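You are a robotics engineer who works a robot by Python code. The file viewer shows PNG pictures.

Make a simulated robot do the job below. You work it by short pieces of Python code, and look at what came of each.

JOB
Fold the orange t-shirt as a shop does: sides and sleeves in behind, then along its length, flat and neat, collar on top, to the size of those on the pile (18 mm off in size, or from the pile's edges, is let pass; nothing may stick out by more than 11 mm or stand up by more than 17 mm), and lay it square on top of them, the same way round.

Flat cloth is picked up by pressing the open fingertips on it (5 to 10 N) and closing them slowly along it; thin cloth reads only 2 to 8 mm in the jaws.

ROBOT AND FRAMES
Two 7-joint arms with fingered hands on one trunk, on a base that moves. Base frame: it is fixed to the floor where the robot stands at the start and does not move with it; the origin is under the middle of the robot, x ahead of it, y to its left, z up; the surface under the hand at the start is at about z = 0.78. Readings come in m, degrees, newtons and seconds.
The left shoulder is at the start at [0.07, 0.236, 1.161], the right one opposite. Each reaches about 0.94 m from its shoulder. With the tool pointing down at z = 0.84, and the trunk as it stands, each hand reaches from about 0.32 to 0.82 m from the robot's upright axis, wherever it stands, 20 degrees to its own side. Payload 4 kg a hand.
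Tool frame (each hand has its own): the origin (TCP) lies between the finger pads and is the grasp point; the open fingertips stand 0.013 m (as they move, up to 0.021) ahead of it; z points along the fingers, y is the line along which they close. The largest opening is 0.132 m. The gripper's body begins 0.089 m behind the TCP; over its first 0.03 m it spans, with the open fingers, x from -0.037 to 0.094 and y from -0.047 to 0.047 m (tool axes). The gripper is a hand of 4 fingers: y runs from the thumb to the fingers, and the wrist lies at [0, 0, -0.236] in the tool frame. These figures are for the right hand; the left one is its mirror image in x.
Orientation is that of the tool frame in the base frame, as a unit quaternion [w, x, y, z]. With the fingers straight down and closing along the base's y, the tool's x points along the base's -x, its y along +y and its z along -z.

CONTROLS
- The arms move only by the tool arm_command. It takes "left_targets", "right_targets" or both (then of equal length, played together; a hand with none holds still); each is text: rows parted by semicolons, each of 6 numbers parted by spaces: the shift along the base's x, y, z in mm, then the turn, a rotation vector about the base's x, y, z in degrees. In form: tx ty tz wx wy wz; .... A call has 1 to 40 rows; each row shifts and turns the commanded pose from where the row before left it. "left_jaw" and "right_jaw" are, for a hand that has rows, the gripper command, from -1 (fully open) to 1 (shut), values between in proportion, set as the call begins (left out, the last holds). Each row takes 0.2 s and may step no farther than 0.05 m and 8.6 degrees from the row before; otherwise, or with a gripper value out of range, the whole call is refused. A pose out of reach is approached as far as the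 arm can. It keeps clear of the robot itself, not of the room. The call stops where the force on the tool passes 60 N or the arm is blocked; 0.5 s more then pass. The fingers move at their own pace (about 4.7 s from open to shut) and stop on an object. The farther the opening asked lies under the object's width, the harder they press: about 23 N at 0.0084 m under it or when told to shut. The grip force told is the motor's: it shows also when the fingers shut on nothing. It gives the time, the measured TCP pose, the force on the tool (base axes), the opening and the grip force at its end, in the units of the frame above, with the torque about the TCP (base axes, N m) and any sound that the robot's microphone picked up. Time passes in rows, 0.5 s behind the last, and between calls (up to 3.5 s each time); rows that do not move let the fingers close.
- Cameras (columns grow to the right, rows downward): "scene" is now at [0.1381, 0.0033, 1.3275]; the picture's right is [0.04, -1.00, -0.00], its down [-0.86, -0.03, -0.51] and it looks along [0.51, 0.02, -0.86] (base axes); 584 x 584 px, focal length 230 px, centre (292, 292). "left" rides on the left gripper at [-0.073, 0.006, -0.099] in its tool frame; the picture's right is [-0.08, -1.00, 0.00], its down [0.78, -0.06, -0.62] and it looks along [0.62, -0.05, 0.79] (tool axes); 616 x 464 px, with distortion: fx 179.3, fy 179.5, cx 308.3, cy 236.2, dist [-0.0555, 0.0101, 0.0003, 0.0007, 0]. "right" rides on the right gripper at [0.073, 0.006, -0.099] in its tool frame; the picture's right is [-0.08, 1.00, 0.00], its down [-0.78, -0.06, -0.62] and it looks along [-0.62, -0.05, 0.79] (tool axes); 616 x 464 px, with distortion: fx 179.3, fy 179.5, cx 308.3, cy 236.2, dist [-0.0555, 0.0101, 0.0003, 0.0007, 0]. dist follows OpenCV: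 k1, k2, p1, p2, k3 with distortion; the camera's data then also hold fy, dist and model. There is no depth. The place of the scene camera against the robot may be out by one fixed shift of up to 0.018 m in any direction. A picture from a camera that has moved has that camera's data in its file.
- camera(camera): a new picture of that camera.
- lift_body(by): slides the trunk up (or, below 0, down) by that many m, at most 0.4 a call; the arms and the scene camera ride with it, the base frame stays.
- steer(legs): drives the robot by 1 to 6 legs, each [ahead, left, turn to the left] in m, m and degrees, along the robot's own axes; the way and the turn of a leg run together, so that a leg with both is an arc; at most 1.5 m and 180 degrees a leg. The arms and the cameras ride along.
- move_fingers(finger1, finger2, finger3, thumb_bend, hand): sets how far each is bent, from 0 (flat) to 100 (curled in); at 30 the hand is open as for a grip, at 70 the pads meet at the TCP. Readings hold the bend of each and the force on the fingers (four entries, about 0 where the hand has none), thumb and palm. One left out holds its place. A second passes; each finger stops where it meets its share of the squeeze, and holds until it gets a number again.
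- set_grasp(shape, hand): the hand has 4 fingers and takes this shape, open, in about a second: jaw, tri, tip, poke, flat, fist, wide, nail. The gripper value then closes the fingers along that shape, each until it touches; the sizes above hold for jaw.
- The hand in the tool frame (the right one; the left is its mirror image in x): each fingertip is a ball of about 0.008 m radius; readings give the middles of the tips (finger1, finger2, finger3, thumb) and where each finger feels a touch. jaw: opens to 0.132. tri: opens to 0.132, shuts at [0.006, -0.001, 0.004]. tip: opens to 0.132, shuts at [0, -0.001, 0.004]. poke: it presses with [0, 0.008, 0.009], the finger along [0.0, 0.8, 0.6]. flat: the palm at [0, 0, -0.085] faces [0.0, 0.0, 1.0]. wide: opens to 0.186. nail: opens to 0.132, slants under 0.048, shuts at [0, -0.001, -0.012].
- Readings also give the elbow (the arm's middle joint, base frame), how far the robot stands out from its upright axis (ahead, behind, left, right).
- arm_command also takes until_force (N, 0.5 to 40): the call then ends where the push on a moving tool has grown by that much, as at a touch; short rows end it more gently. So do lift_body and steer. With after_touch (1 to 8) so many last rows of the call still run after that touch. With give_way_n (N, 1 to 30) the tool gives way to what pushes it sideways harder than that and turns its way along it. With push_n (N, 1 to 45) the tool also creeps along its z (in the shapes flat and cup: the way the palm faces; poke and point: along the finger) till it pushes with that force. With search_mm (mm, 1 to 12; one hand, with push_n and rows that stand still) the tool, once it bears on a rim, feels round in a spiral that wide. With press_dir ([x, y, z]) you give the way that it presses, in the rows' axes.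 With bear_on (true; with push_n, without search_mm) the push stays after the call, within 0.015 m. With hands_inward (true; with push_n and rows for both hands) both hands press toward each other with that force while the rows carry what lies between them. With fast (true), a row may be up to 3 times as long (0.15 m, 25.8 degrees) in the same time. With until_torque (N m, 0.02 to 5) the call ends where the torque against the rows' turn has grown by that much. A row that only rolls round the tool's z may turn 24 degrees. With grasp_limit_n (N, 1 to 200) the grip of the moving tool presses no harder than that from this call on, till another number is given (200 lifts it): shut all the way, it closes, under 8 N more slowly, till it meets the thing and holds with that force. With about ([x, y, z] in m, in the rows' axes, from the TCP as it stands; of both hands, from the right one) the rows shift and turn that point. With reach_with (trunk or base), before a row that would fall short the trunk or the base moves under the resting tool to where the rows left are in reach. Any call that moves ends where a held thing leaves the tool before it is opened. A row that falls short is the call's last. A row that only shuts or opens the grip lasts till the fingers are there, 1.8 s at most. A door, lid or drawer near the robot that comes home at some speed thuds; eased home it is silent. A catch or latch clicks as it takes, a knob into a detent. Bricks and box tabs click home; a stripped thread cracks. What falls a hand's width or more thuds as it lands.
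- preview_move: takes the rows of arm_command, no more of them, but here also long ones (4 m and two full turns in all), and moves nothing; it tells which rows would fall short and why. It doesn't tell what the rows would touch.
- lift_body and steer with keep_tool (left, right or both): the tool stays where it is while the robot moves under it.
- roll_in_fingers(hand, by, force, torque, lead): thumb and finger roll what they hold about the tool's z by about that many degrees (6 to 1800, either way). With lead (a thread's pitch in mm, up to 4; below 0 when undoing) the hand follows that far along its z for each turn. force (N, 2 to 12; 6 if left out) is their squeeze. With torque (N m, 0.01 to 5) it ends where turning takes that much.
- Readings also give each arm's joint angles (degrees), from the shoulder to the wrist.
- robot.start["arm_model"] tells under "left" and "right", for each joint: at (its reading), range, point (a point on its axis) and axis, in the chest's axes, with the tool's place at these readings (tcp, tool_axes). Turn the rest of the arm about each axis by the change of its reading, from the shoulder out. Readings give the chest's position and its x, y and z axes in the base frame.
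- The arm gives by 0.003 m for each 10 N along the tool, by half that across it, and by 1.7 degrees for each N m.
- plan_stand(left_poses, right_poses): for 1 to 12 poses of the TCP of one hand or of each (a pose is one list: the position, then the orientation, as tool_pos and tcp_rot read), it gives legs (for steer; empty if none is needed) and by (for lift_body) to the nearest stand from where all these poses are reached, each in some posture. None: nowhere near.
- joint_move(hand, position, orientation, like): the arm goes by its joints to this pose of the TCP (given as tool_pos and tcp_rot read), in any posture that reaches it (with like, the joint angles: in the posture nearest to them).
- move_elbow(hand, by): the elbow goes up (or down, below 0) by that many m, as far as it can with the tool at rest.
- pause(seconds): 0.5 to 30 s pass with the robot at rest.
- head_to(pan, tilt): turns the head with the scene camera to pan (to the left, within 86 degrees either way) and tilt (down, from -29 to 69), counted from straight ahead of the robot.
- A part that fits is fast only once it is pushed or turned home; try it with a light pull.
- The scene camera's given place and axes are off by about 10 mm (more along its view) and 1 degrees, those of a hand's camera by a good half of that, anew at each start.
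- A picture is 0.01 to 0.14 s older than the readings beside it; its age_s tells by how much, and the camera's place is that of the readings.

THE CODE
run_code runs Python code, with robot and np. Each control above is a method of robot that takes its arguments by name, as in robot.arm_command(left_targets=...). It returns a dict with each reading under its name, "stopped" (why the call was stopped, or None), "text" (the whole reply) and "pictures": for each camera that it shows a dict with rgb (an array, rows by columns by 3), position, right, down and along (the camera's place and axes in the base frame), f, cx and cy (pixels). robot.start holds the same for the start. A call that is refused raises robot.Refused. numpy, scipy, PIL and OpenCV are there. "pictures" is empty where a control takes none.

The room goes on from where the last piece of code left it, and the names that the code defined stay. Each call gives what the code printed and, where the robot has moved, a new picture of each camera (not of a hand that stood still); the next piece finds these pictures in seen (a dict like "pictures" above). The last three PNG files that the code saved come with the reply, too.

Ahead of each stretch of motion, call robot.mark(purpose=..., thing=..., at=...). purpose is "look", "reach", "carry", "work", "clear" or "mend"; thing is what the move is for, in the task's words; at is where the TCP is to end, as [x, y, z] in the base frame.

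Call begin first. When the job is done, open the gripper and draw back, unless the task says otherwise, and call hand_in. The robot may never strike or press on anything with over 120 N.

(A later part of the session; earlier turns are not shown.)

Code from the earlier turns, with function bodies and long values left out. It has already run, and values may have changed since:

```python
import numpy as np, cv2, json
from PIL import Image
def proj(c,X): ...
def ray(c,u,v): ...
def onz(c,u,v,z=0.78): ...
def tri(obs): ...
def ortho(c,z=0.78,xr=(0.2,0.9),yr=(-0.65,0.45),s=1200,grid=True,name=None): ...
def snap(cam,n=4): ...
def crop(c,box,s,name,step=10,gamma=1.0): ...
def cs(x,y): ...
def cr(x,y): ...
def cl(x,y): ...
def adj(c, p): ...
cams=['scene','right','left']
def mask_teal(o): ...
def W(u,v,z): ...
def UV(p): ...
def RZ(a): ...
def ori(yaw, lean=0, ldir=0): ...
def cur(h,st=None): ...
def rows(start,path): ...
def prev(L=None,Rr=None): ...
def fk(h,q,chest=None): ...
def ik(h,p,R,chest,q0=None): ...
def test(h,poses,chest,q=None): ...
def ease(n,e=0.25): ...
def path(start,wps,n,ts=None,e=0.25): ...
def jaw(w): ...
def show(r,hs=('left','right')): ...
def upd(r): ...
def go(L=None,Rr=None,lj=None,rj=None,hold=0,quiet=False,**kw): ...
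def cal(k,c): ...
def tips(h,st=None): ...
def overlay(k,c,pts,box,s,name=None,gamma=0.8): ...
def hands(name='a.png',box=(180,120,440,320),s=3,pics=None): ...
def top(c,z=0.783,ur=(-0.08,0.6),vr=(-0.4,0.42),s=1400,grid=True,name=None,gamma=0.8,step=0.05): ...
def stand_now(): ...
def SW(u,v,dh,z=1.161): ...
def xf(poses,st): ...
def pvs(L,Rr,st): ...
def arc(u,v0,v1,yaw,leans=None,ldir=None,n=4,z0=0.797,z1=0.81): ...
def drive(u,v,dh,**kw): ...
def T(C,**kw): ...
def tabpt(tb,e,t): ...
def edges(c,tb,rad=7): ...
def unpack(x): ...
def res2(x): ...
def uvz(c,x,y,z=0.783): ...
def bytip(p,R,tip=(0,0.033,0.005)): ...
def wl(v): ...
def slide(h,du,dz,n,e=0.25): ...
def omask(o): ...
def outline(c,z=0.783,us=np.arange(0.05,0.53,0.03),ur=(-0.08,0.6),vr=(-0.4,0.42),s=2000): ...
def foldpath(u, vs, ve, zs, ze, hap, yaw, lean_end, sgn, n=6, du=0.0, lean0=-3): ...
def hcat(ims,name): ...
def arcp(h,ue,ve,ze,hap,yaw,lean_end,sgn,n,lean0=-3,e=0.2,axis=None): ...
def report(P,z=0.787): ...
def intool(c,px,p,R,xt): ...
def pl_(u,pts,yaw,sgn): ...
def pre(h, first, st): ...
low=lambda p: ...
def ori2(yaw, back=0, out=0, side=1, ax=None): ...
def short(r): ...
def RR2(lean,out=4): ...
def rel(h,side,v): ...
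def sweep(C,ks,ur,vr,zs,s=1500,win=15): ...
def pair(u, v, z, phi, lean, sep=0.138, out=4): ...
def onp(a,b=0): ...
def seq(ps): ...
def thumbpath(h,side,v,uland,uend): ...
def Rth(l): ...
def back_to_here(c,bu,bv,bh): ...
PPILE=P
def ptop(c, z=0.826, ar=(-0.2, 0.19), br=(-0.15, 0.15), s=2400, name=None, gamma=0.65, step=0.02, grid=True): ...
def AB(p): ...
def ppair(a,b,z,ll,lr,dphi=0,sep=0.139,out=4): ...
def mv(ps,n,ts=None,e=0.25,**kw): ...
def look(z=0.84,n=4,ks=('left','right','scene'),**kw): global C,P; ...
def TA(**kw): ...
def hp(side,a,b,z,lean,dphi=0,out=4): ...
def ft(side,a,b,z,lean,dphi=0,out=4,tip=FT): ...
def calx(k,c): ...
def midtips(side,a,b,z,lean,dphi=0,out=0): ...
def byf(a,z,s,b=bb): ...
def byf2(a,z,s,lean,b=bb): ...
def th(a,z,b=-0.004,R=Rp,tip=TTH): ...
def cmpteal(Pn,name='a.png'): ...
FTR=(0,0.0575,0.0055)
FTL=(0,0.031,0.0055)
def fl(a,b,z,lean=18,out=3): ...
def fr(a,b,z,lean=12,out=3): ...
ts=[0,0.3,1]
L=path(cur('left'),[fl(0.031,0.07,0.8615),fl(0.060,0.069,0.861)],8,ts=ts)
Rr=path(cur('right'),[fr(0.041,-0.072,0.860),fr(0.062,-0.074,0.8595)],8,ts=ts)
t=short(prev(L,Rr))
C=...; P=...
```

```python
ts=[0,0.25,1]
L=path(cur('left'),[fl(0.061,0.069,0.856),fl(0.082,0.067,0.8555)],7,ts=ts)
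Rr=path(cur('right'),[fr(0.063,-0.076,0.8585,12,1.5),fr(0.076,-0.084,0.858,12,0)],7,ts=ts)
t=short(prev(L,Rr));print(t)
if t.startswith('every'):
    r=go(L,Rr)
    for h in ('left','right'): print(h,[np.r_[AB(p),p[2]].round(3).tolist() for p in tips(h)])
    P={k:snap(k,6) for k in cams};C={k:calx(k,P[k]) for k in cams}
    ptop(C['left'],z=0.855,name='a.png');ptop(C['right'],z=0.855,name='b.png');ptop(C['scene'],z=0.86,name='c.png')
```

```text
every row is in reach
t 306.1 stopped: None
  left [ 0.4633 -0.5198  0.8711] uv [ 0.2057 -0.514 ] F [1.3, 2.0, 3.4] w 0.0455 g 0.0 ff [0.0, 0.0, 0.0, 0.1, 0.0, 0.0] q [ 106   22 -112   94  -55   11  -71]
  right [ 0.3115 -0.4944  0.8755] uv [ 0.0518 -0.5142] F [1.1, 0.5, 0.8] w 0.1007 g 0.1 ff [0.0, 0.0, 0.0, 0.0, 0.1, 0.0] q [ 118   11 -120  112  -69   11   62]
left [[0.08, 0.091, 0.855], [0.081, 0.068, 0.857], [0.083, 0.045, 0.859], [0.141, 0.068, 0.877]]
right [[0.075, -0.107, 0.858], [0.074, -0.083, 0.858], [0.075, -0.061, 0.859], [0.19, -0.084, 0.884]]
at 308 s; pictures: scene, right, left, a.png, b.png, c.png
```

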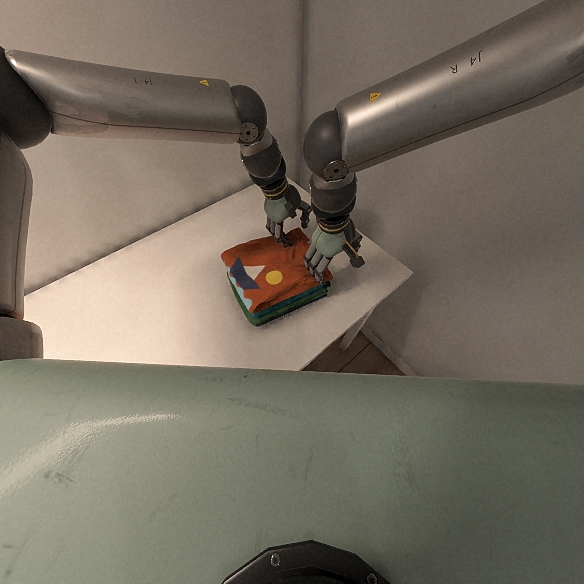

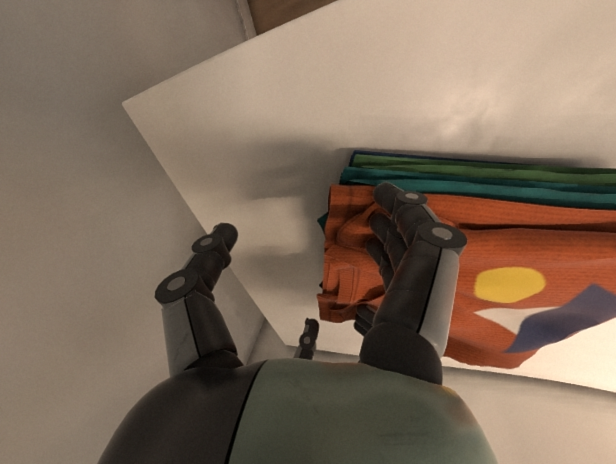

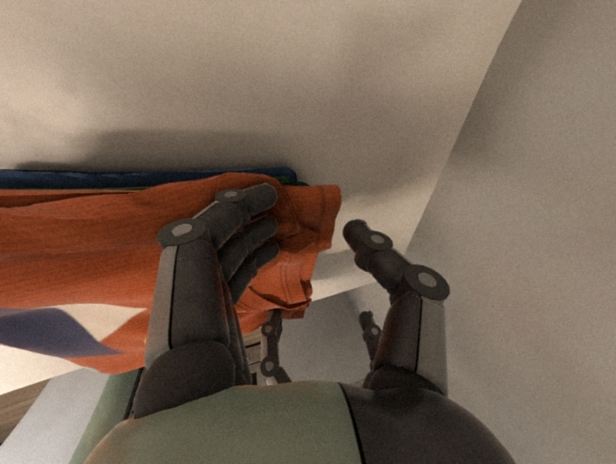

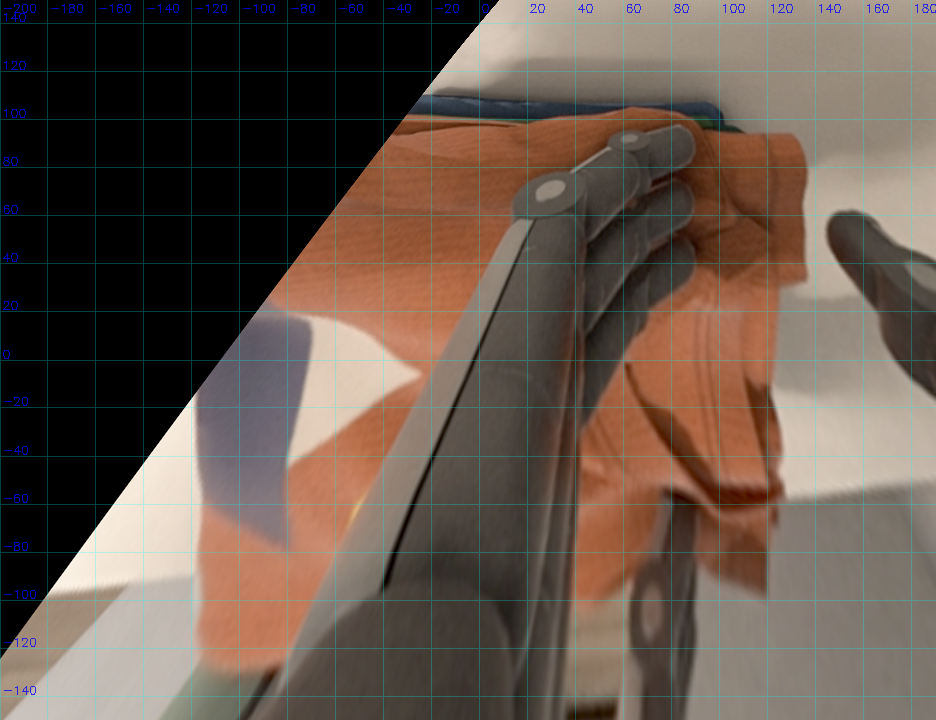

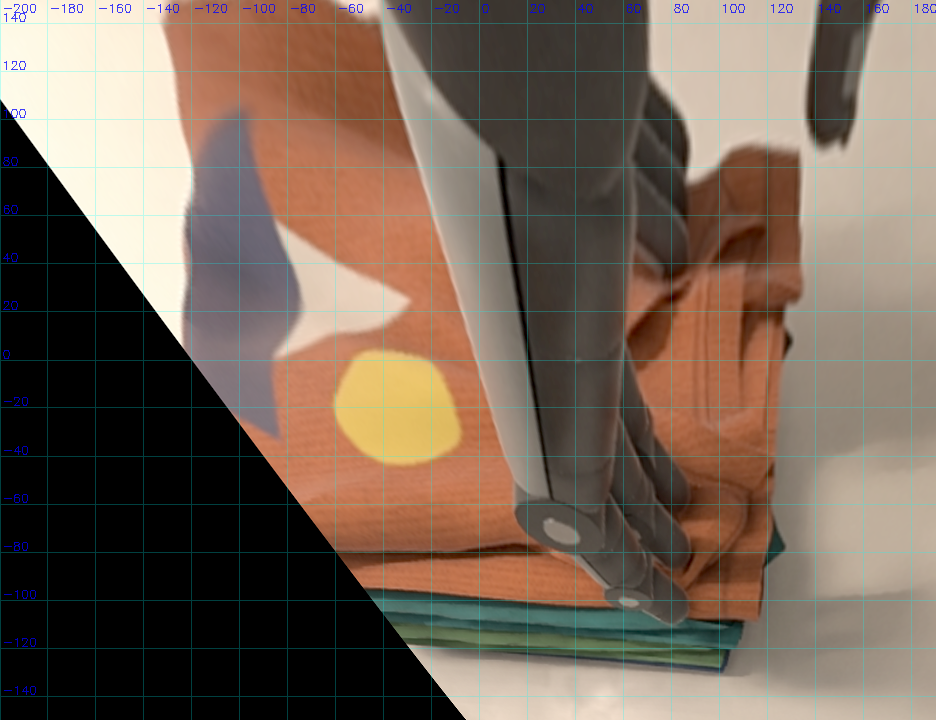

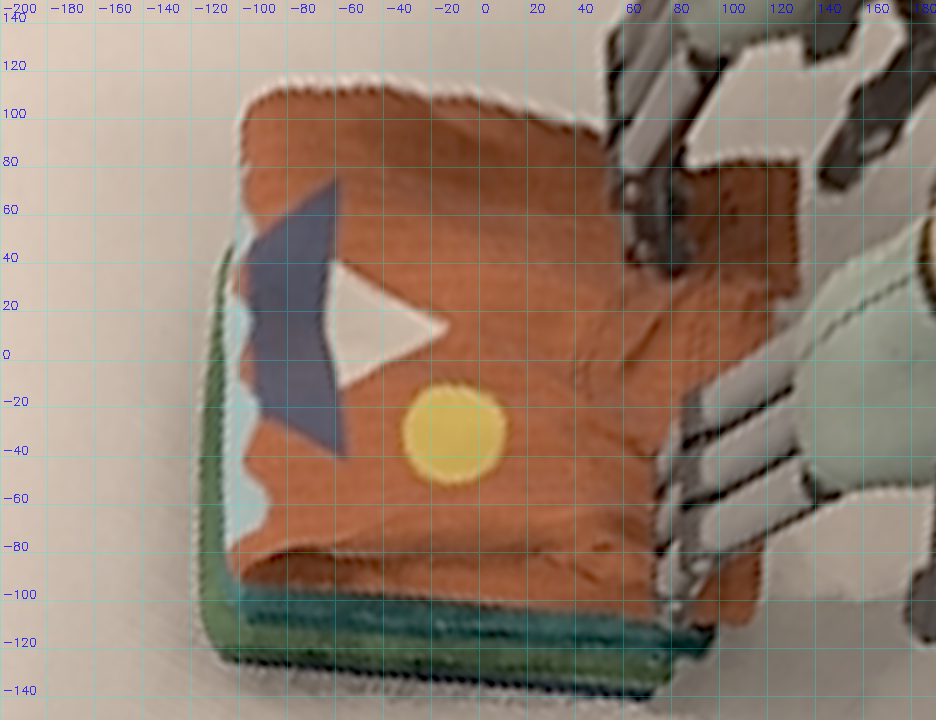

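```python
ts=[0,0.35,1]
L=path(cur('left'),[fl(0.083,0.068,0.895),fl(-0.02,0.085,0.965,4,3)],9,ts=ts)
Rr=path(cur('right'),[fr(0.077,-0.084,0.895,12,0),ft(-1,-0.02,-0.088,0.965,0,0,3,FTL)],9,ts=ts)
t=short(prev(L,Rr));print(t)
if t.startswith('every'):
    robot.mark(purpose='reach',thing='fold edge of the orange t-shirt, to pat it flat',at=[float(x) for x in W(*onp(-0.07,-0.07),0.87)])
    r=go(L,Rr,rj=jaw(0.046))
    P={k:snap(k,10) for k in cams};C={k:calx(k,P[k]) for k in cams};PC=P
    ptop(C['left'],z=0.865,name='a.png');ptop(C['right'],z=0.865,name='b.png');ptop(C['scene'],z=0.865,name='c.png')
```

```text
every row is in reach
t 314.1 stopped: None
  left [ 0.5084 -0.4323  0.972 ] uv [ 0.2357 -0.4203] F [0.2, -0.1, 0.2] w 0.0452 g 0.0 ff [0.0, 0.0, 0.0, 0.1, 0.0, 0.1] q [ 121   26 -114   96  -72   28  -75]
  right [ 0.3438 -0.379   0.9697] uv [ 0.0645 -0.395 ] F [0.4, -0.1, 0.0] w 0.0455 g 0.1 ff [0.0, 0.1, 0.1, 0.0, 0.1, 0.0] q [ 125   11 -104  117  -68   24   72]
at 314 s; pictures: scene, right, left, a.png, b.png, c.png
```

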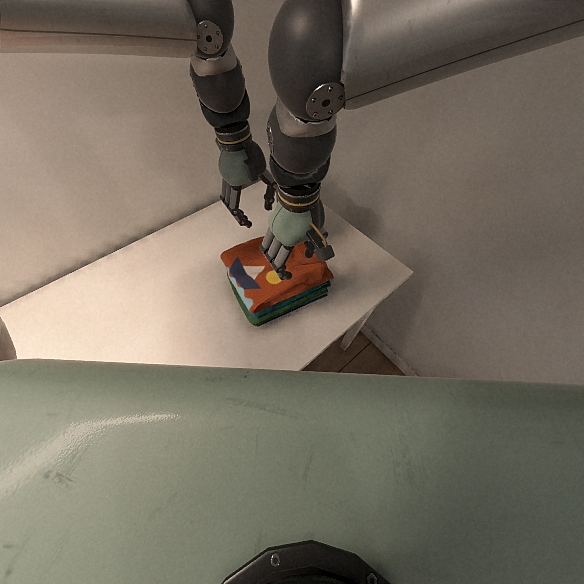

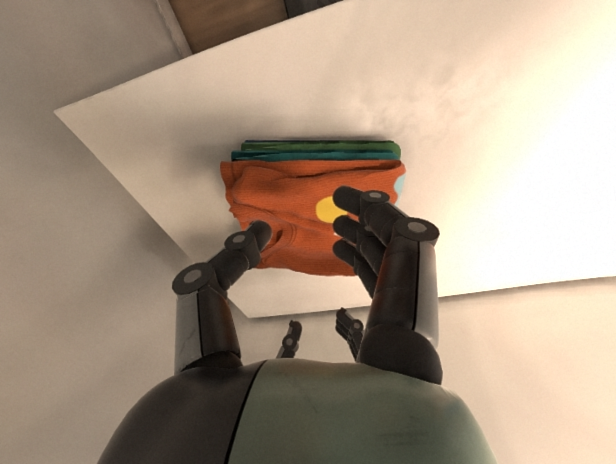

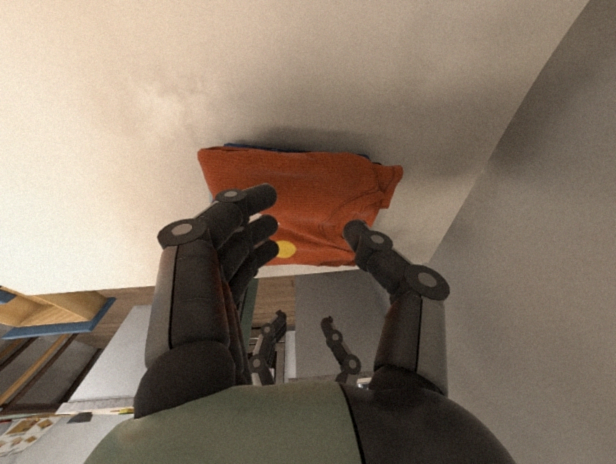

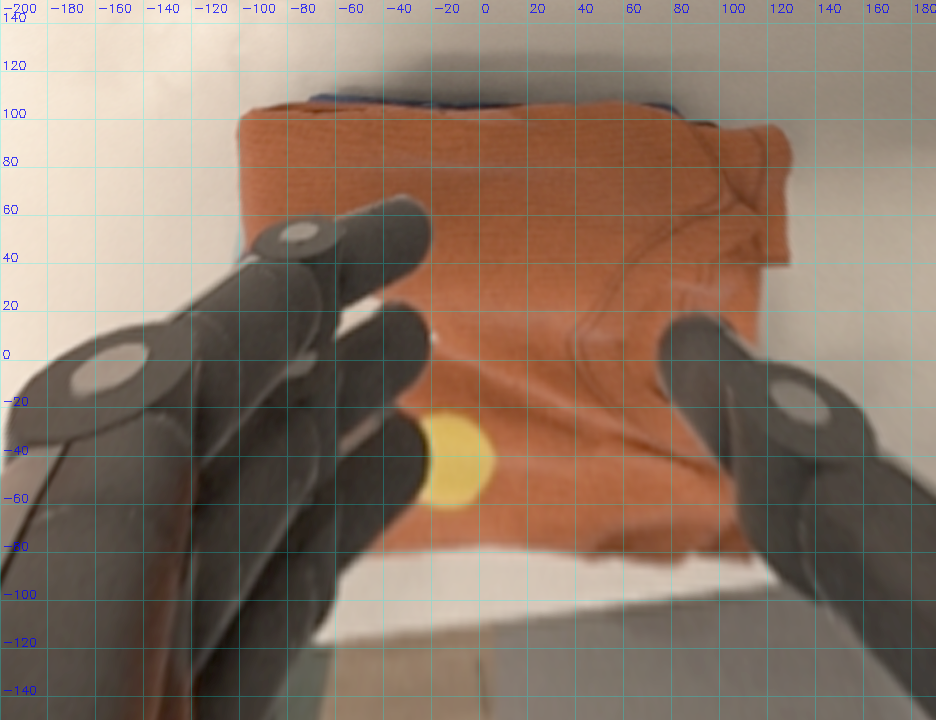

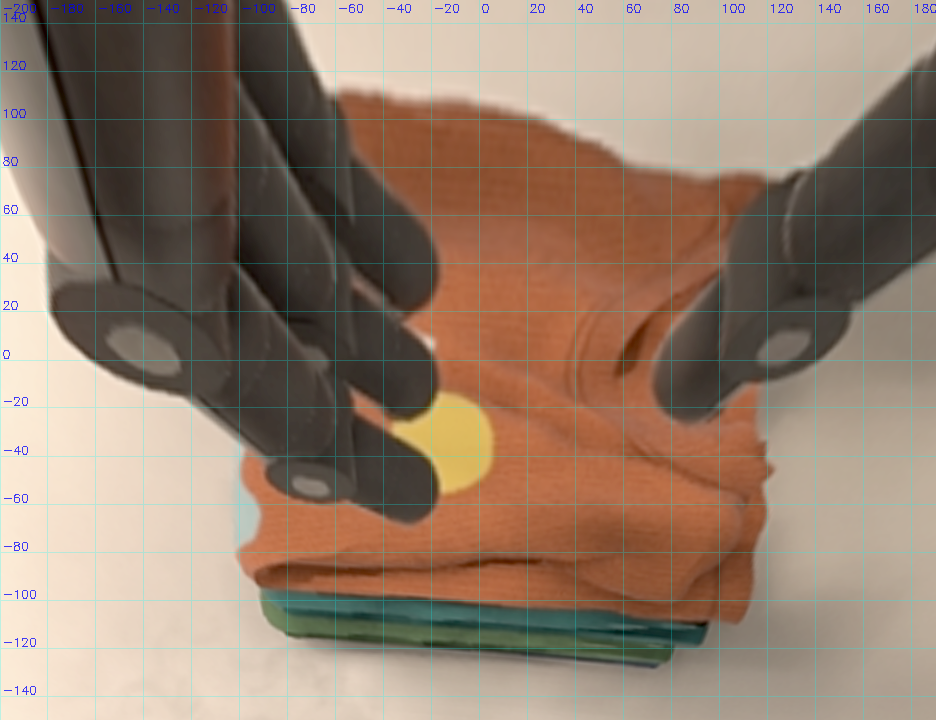

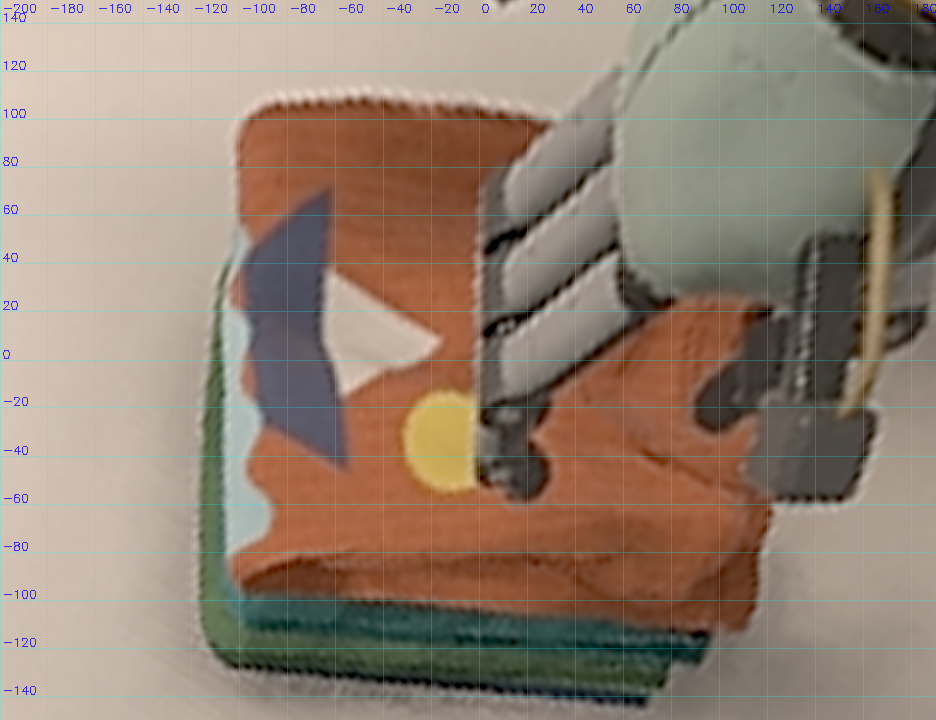

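```python
def pat(aL,bL,aR,bR,zL=0.862,zR=0.862,ll=0,lr=0,n=6,F=6,lift=0.9,ol=4,orr=4,hold=4):
    L=path(cur('left'),[fl(aL,bL,max(lift,0.9),ll,ol),fl(aL,bL,zL,ll,ol)],n)
    Rr=path(cur('right'),[ft(-1,aR,bR,max(lift,0.9),lr,0,orr,FTL),ft(-1,aR,bR,zR,lr,0,orr,FTL)],n)
    t=short(prev(L,Rr));print(t)
    if not t.startswith('every'): return None
    r=go(L,Rr)
    if r['stopped']: return r
    r=go([],[],hold=hold,push_n=F)
    for h in ('left','right'): print(h,[np.r_[AB(p),p[2]].round(3).tolist() for p in tips(h)])
    return r
robot.mark(purpose='work',thing='pat the fold of the orange t-shirt flat',at=[float(x) for x in W(*onp(-0.053,-0.066),0.86)])
r=pat(-0.083,0.074,-0.085,-0.066,n=7,ll=2,lr=2)
P={k:snap(k,4) for k in cams};C={k:calx(k,P[k]) for k in cams}
ptop(C['left'],z=0.85,name='a.png');ptop(C['right'],z=0.85,name='b.png');ptop(C['scene'],z=0.855,name='c.png')
```

```text
every row is in reach
t 315.9 stopped: None
  left [ 0.5179 -0.3671  0.868 ] uv [ 0.2342 -0.3544] F [0.9, -0.3, 2.4] w 0.0452 g 0.1 ff [0.0, 0.1, 0.0, 0.0, 0.0, 0.1] q [ 113   34 -119  107  -67   17  -73]
  right [ 0.3839 -0.3234  0.869 ] uv [ 0.0948 -0.3335] F [0.6, -0.1, 1.2] w 0.0459 g 0.1 ff [0.1, 0.1, 0.1, 0.0, 0.0, 0.0] q [ 114   -4 -109  111  -64   11   80]
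t 317.1 stopped: None
  left [ 0.5182 -0.3668  0.866 ] uv [ 0.2345 -0.354 ] F [0.7, -0.3, 5.0] w 0.0452 g 0.1 ff [0.0, 0.0, 0.1, 0.0, 0.0, 0.0] q [ 113   34 -119  107  -67   16  -73]
  right [ 0.3833 -0.3231  0.8665] uv [ 0.0942 -0.3333] F [1.0, 0.1, 2.2] w 0.0462 g 0.1 ff [0.0, 0.0, 0.0, 0.0, 0.1, 0.0] q [ 114   -4 -109  111  -63   11   80]
left [[-0.084, 0.098, 0.858], [-0.085, 0.074, 0.86], [-0.084, 0.051, 0.862], [-0.021, 0.074, 0.863]]
right [[-0.085, -0.089, 0.859], [-0.086, -0.068, 0.861], [-0.085, -0.044, 0.862], [-0.021, -0.067, 0.865]]
at 318 s; pictures: scene, right, left, a.png, b.png, c.png
```

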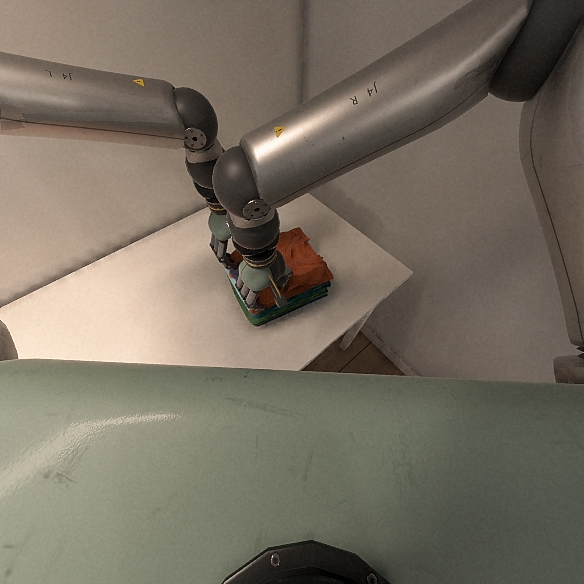

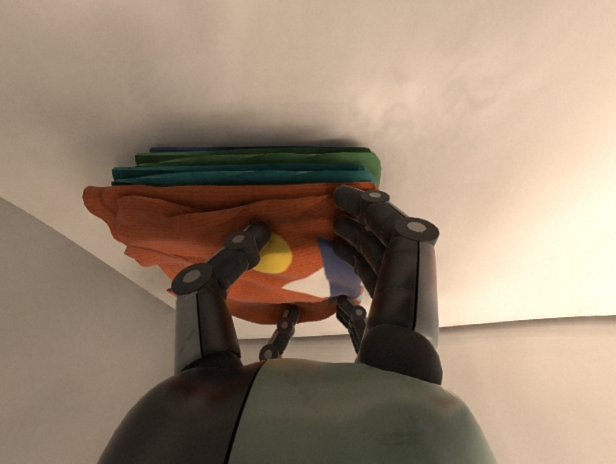

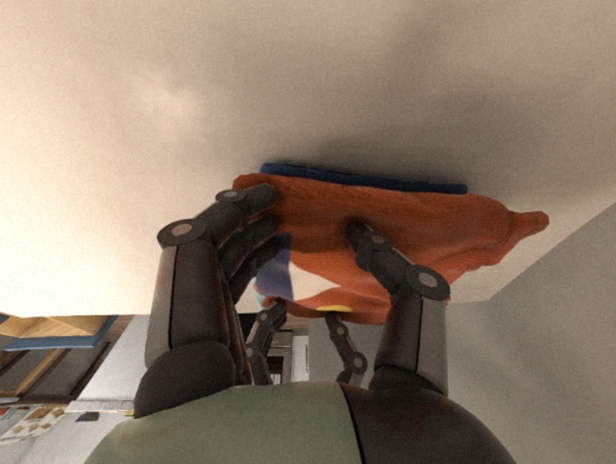

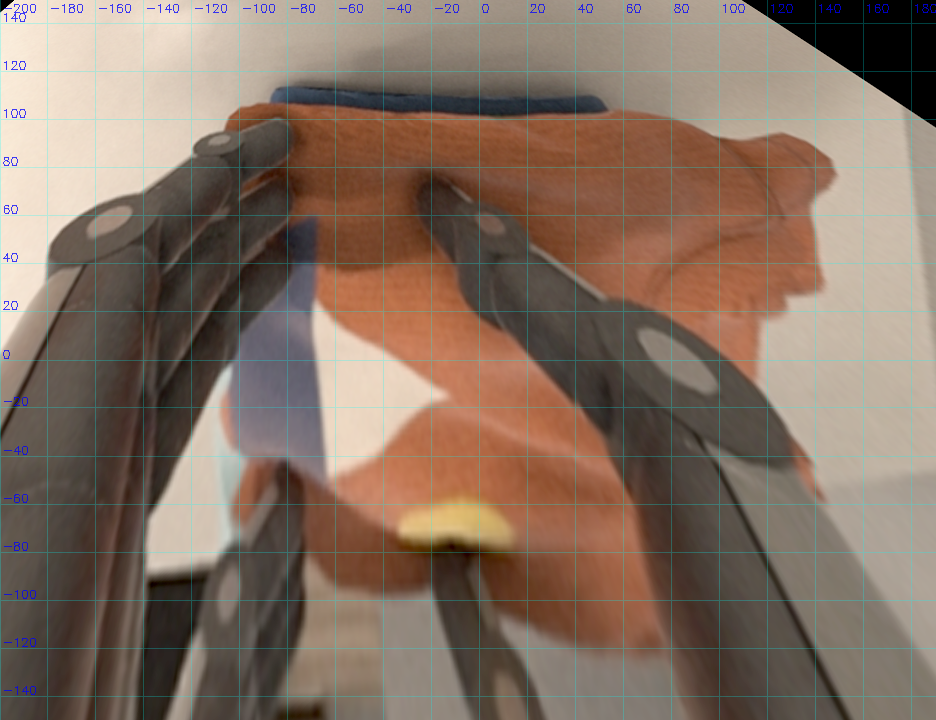

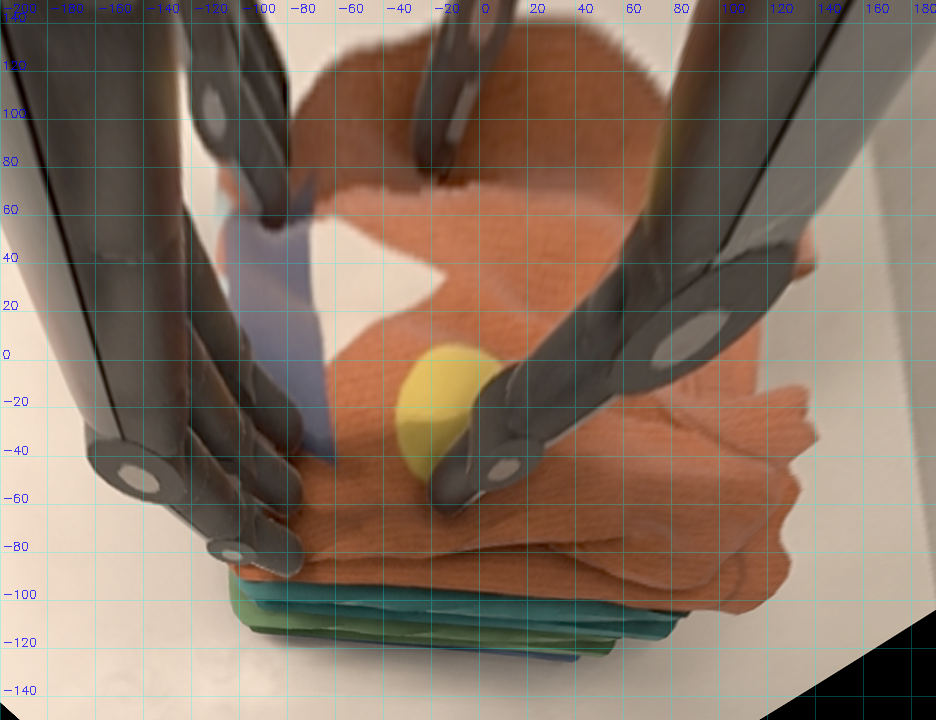

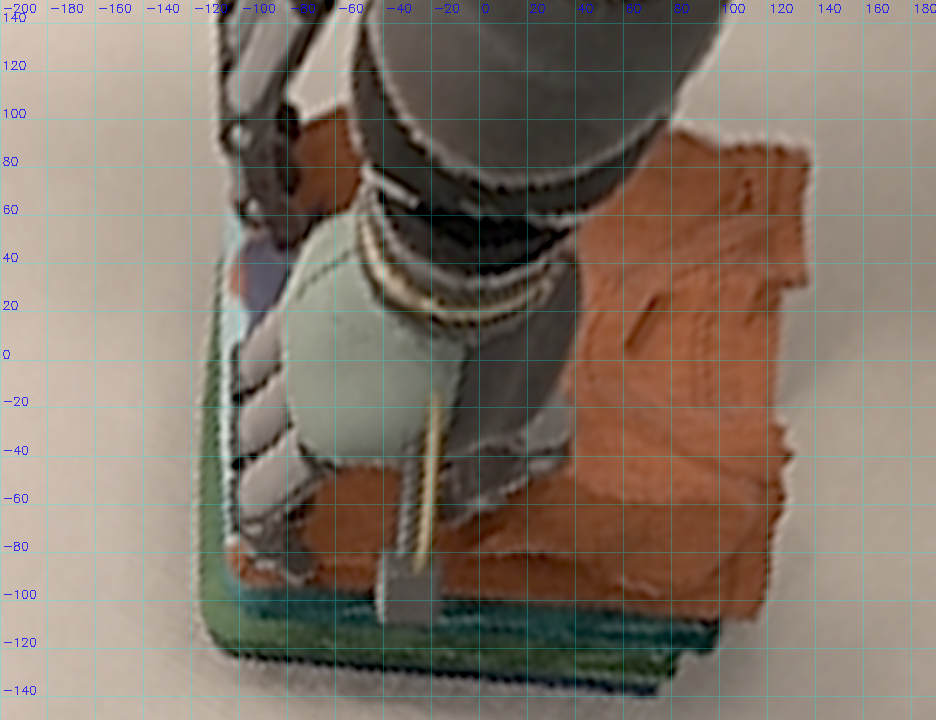

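```python
r=go([],[],hold=8,push_n=10)
for h in ('left','right'): print(h,[np.r_[AB(p),p[2]].round(3).tolist() for p in tips(h)])
if not r['stopped']:
    ts=[0,0.45,1]
    L=path(cur('left'),[fl(-0.083,0.074,0.895,2,4),fl(-0.04,0.078,0.915,2,4)],6,ts=ts)
    Rr=path(cur('right'),[ft(-1,-0.085,-0.066,0.895,2,0,4,FTL),ft(-1,-0.04,-0.07,0.915,2,0,4,FTL)],6,ts=ts)
    t=short(prev(L,Rr));print(t)
    if t.startswith('every'): r=go(L,Rr)
P={k:snap(k,8) for k in cams};C={k:calx(k,P[k]) for k in cams};PD=P
ptop(C['left'],z=0.865,name='a.png');ptop(C['right'],z=0.865,name='b.png');ptop(C['scene'],z=0.865,name='c.png')
```

```text
t 321.2 stopped: None
  left [ 0.5178 -0.3675  0.8648] uv [ 0.2342 -0.3548] F [1.4, 0.4, 10.4] w 0.0452 g 0.1 ff [0.0, 0.0, 0.1, 0.0, 0.0, 0.0] q [ 112   33 -119  107  -67   16  -73]
  right [ 0.384  -0.3234  0.8636] uv [ 0.0949 -0.3335] F [-0.9, 0.6, 9.7] w 0.0449 g 0.1 ff [0.1, 0.0, 0.0, 0.0, 0.1, 0.0] q [ 114   -4 -109  111  -63   10   79]
left [[-0.083, 0.097, 0.857], [-0.084, 0.074, 0.858], [-0.083, 0.051, 0.859], [-0.021, 0.074, 0.861]]
right [[-0.085, -0.088, 0.856], [-0.085, -0.067, 0.858], [-0.085, -0.043, 0.86], [-0.021, -0.066, 0.861]]
every row is in reach
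t 322.9 stopped: None
  left [ 0.5076 -0.4093  0.9177] uv [ 0.2311 -0.3977] F [0.3, -0.2, -0.1] w 0.0462 g 0.1 ff [0.0, 0.0, 0.0, 0.0, 0.1, 0.0] q [ 116   28 -115  100  -70   23  -74]
  right [ 0.3672 -0.3654  0.9175] uv [ 0.0853 -0.3777] F [0.8, 0.0, 0.2] w 0.0446 g 0.1 ff [0.0, 0.1, 0.0, 0.1, 0.0, 0.0] q [ 119    5 -106  114  -67   16   76]
at 323 s; pictures: scene, right, left, a.png, b.png, c.png
```

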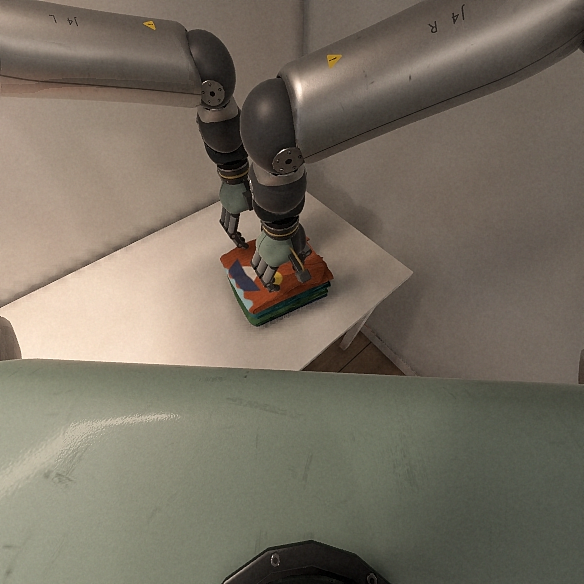

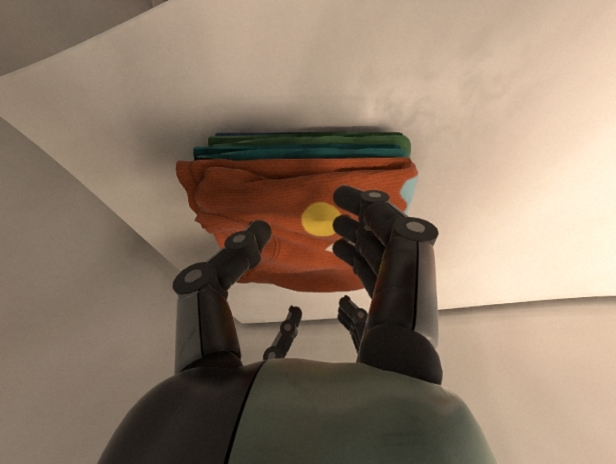

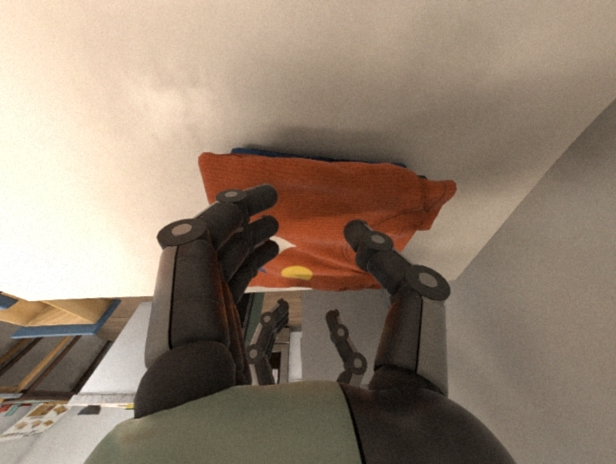

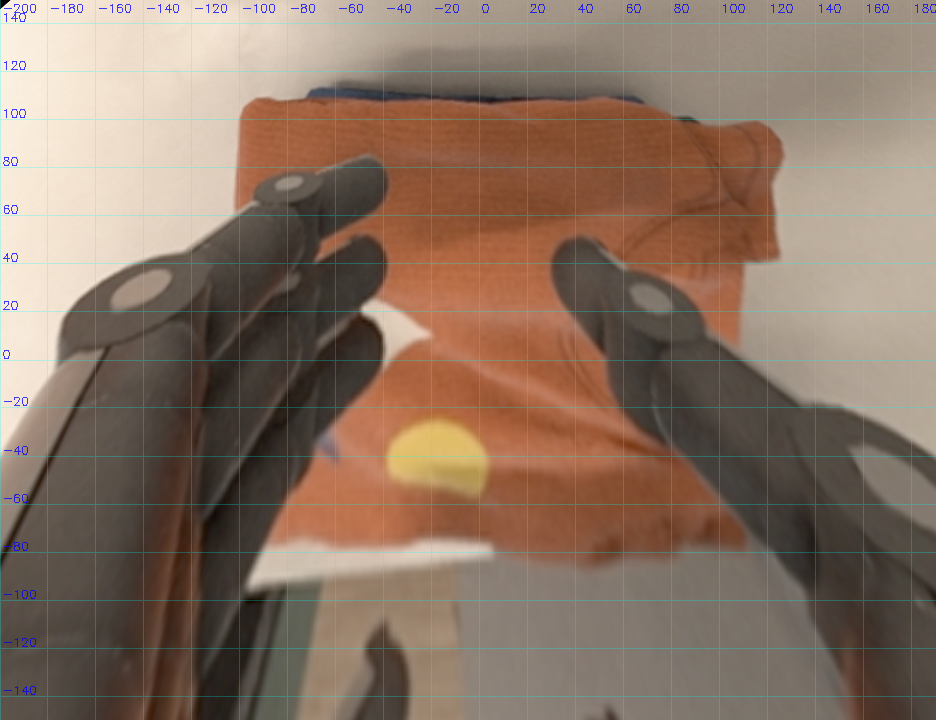

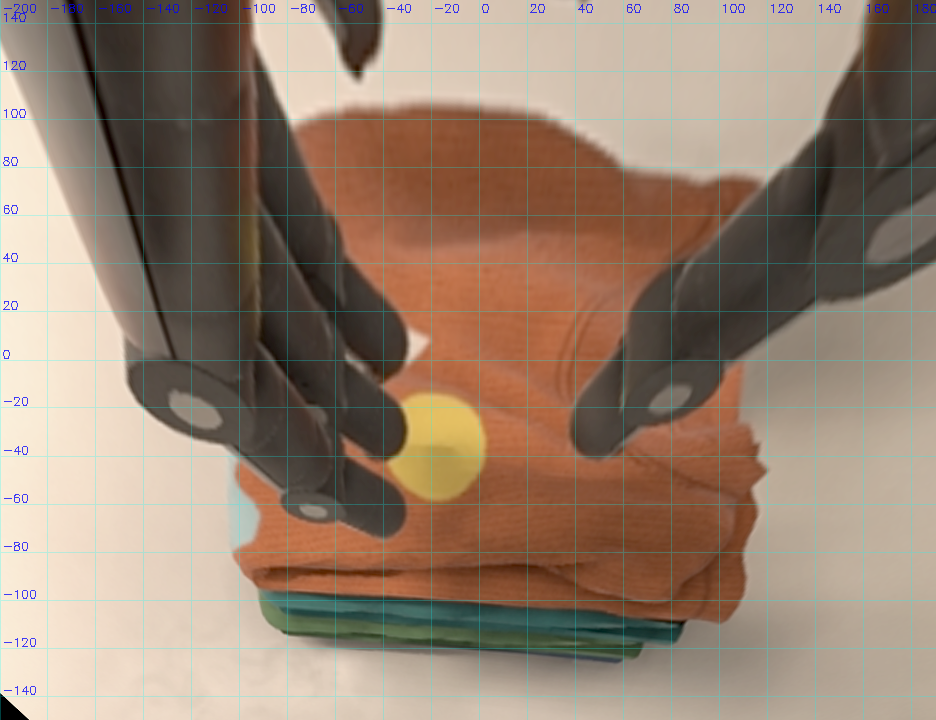

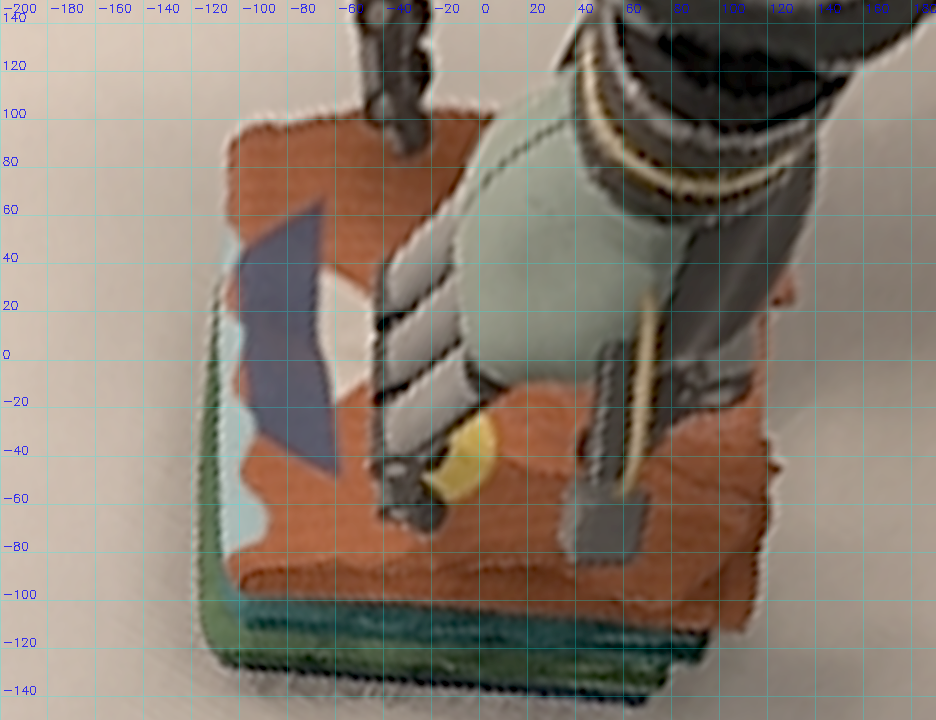

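```python
def FR(a,b,z,l=1,o=4): return ft(-1,a,b,z,l,0,o,FTL)
ts=[0,0.45,1]
L=path(cur('left'),[fl(-0.06,0.081,0.89,1,4),fl(-0.062,0.081,0.8615,1,4)],5,ts=ts)
Rr=path(cur('right'),[FR(-0.06,-0.062,0.89),FR(-0.062,-0.06,0.860)],5,ts=ts)
t=short(prev(L,Rr));print(t)
if t.startswith('every'):
    robot.mark(purpose='work',thing='pat the sides of the orange t-shirt and centre it on the pile',at=[float(x) for x in FR(-0.062,-0.069,0.86)[0]])
    r=go(L,Rr)
    if not r['stopped']:
        eB=W(*onp(0,1),0)-W(*onp(0,0),0)
        (pl,Rl),(pr,Rq)=cur('left'),cur('right')
        L=[(pl-eB*0.010*s,Rl) for s in (0,0,0.2,0.45,0.7,0.9,1)];Rr=[(pr-eB*0.010*s,Rq) for s in (0,0,0.2,0.45,0.7,0.9,1)]
        r=go(L,Rr,push_n=4.5)
    for h in ('left','right'): print(h,[np.r_[AB(p),p[2]].round(3).tolist() for p in tips(h)])
    P={k:snap(k,6) for k in cams};C={k:calx(k,P[k]) for k in cams}
    ptop(C['left'],z=0.85,name='a.png');ptop(C['right'],z=0.845,name='b.png');cmpteal(P,'c.png')
```

```text
every row is in reach
t 324.4 stopped: None
  left [ 0.5182 -0.39    0.8676] uv [ 0.2383 -0.3769] F [0.5, -0.6, 2.0] w 0.0459 g 0.1 ff [0.1, 0.0, 0.0, 0.0, 0.1, 0.0] q [ 111   30 -117  102  -68   18  -75]
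  right [ 0.3827 -0.3471  0.867 ] uv [ 0.0976 -0.3571] F [1.2, -0.2, 2.6] w 0.0442 g 0.0 ff [0.0, 0.0, 0.0, 0.0, 0.1, 0.0] q [ 114    0 -110  111  -64   11   76]
t 326.3 stopped: None
  left [ 0.51   -0.3871  0.8658] uv [ 0.2297 -0.3754] F [2.2, -1.4, 3.9] w 0.0459 g 0.0 ff [0.0, 0.0, 0.0, 0.1, 0.1, 0.1] q [ 111   30 -117  104  -68   17  -73]
  right [ 0.374  -0.3439  0.8646] uv [ 0.0885 -0.3554] F [2.7, -1.0, 4.1] w 0.0449 g 0.0 ff [0.0, 0.0, 0.1, 0.1, 0.0, 0.0] q [ 113    0 -110  113  -64   10   77]
left [[-0.062, 0.095, 0.859], [-0.062, 0.072, 0.86], [-0.063, 0.05, 0.86], [0.002, 0.073, 0.862]]
right [[-0.062, -0.092, 0.857], [-0.062, -0.069, 0.859], [-0.062, -0.046, 0.86], [0.001, -0.07, 0.861]]
at 328 s; pictures: scene, right, left, a.png, b.png, c.png
```

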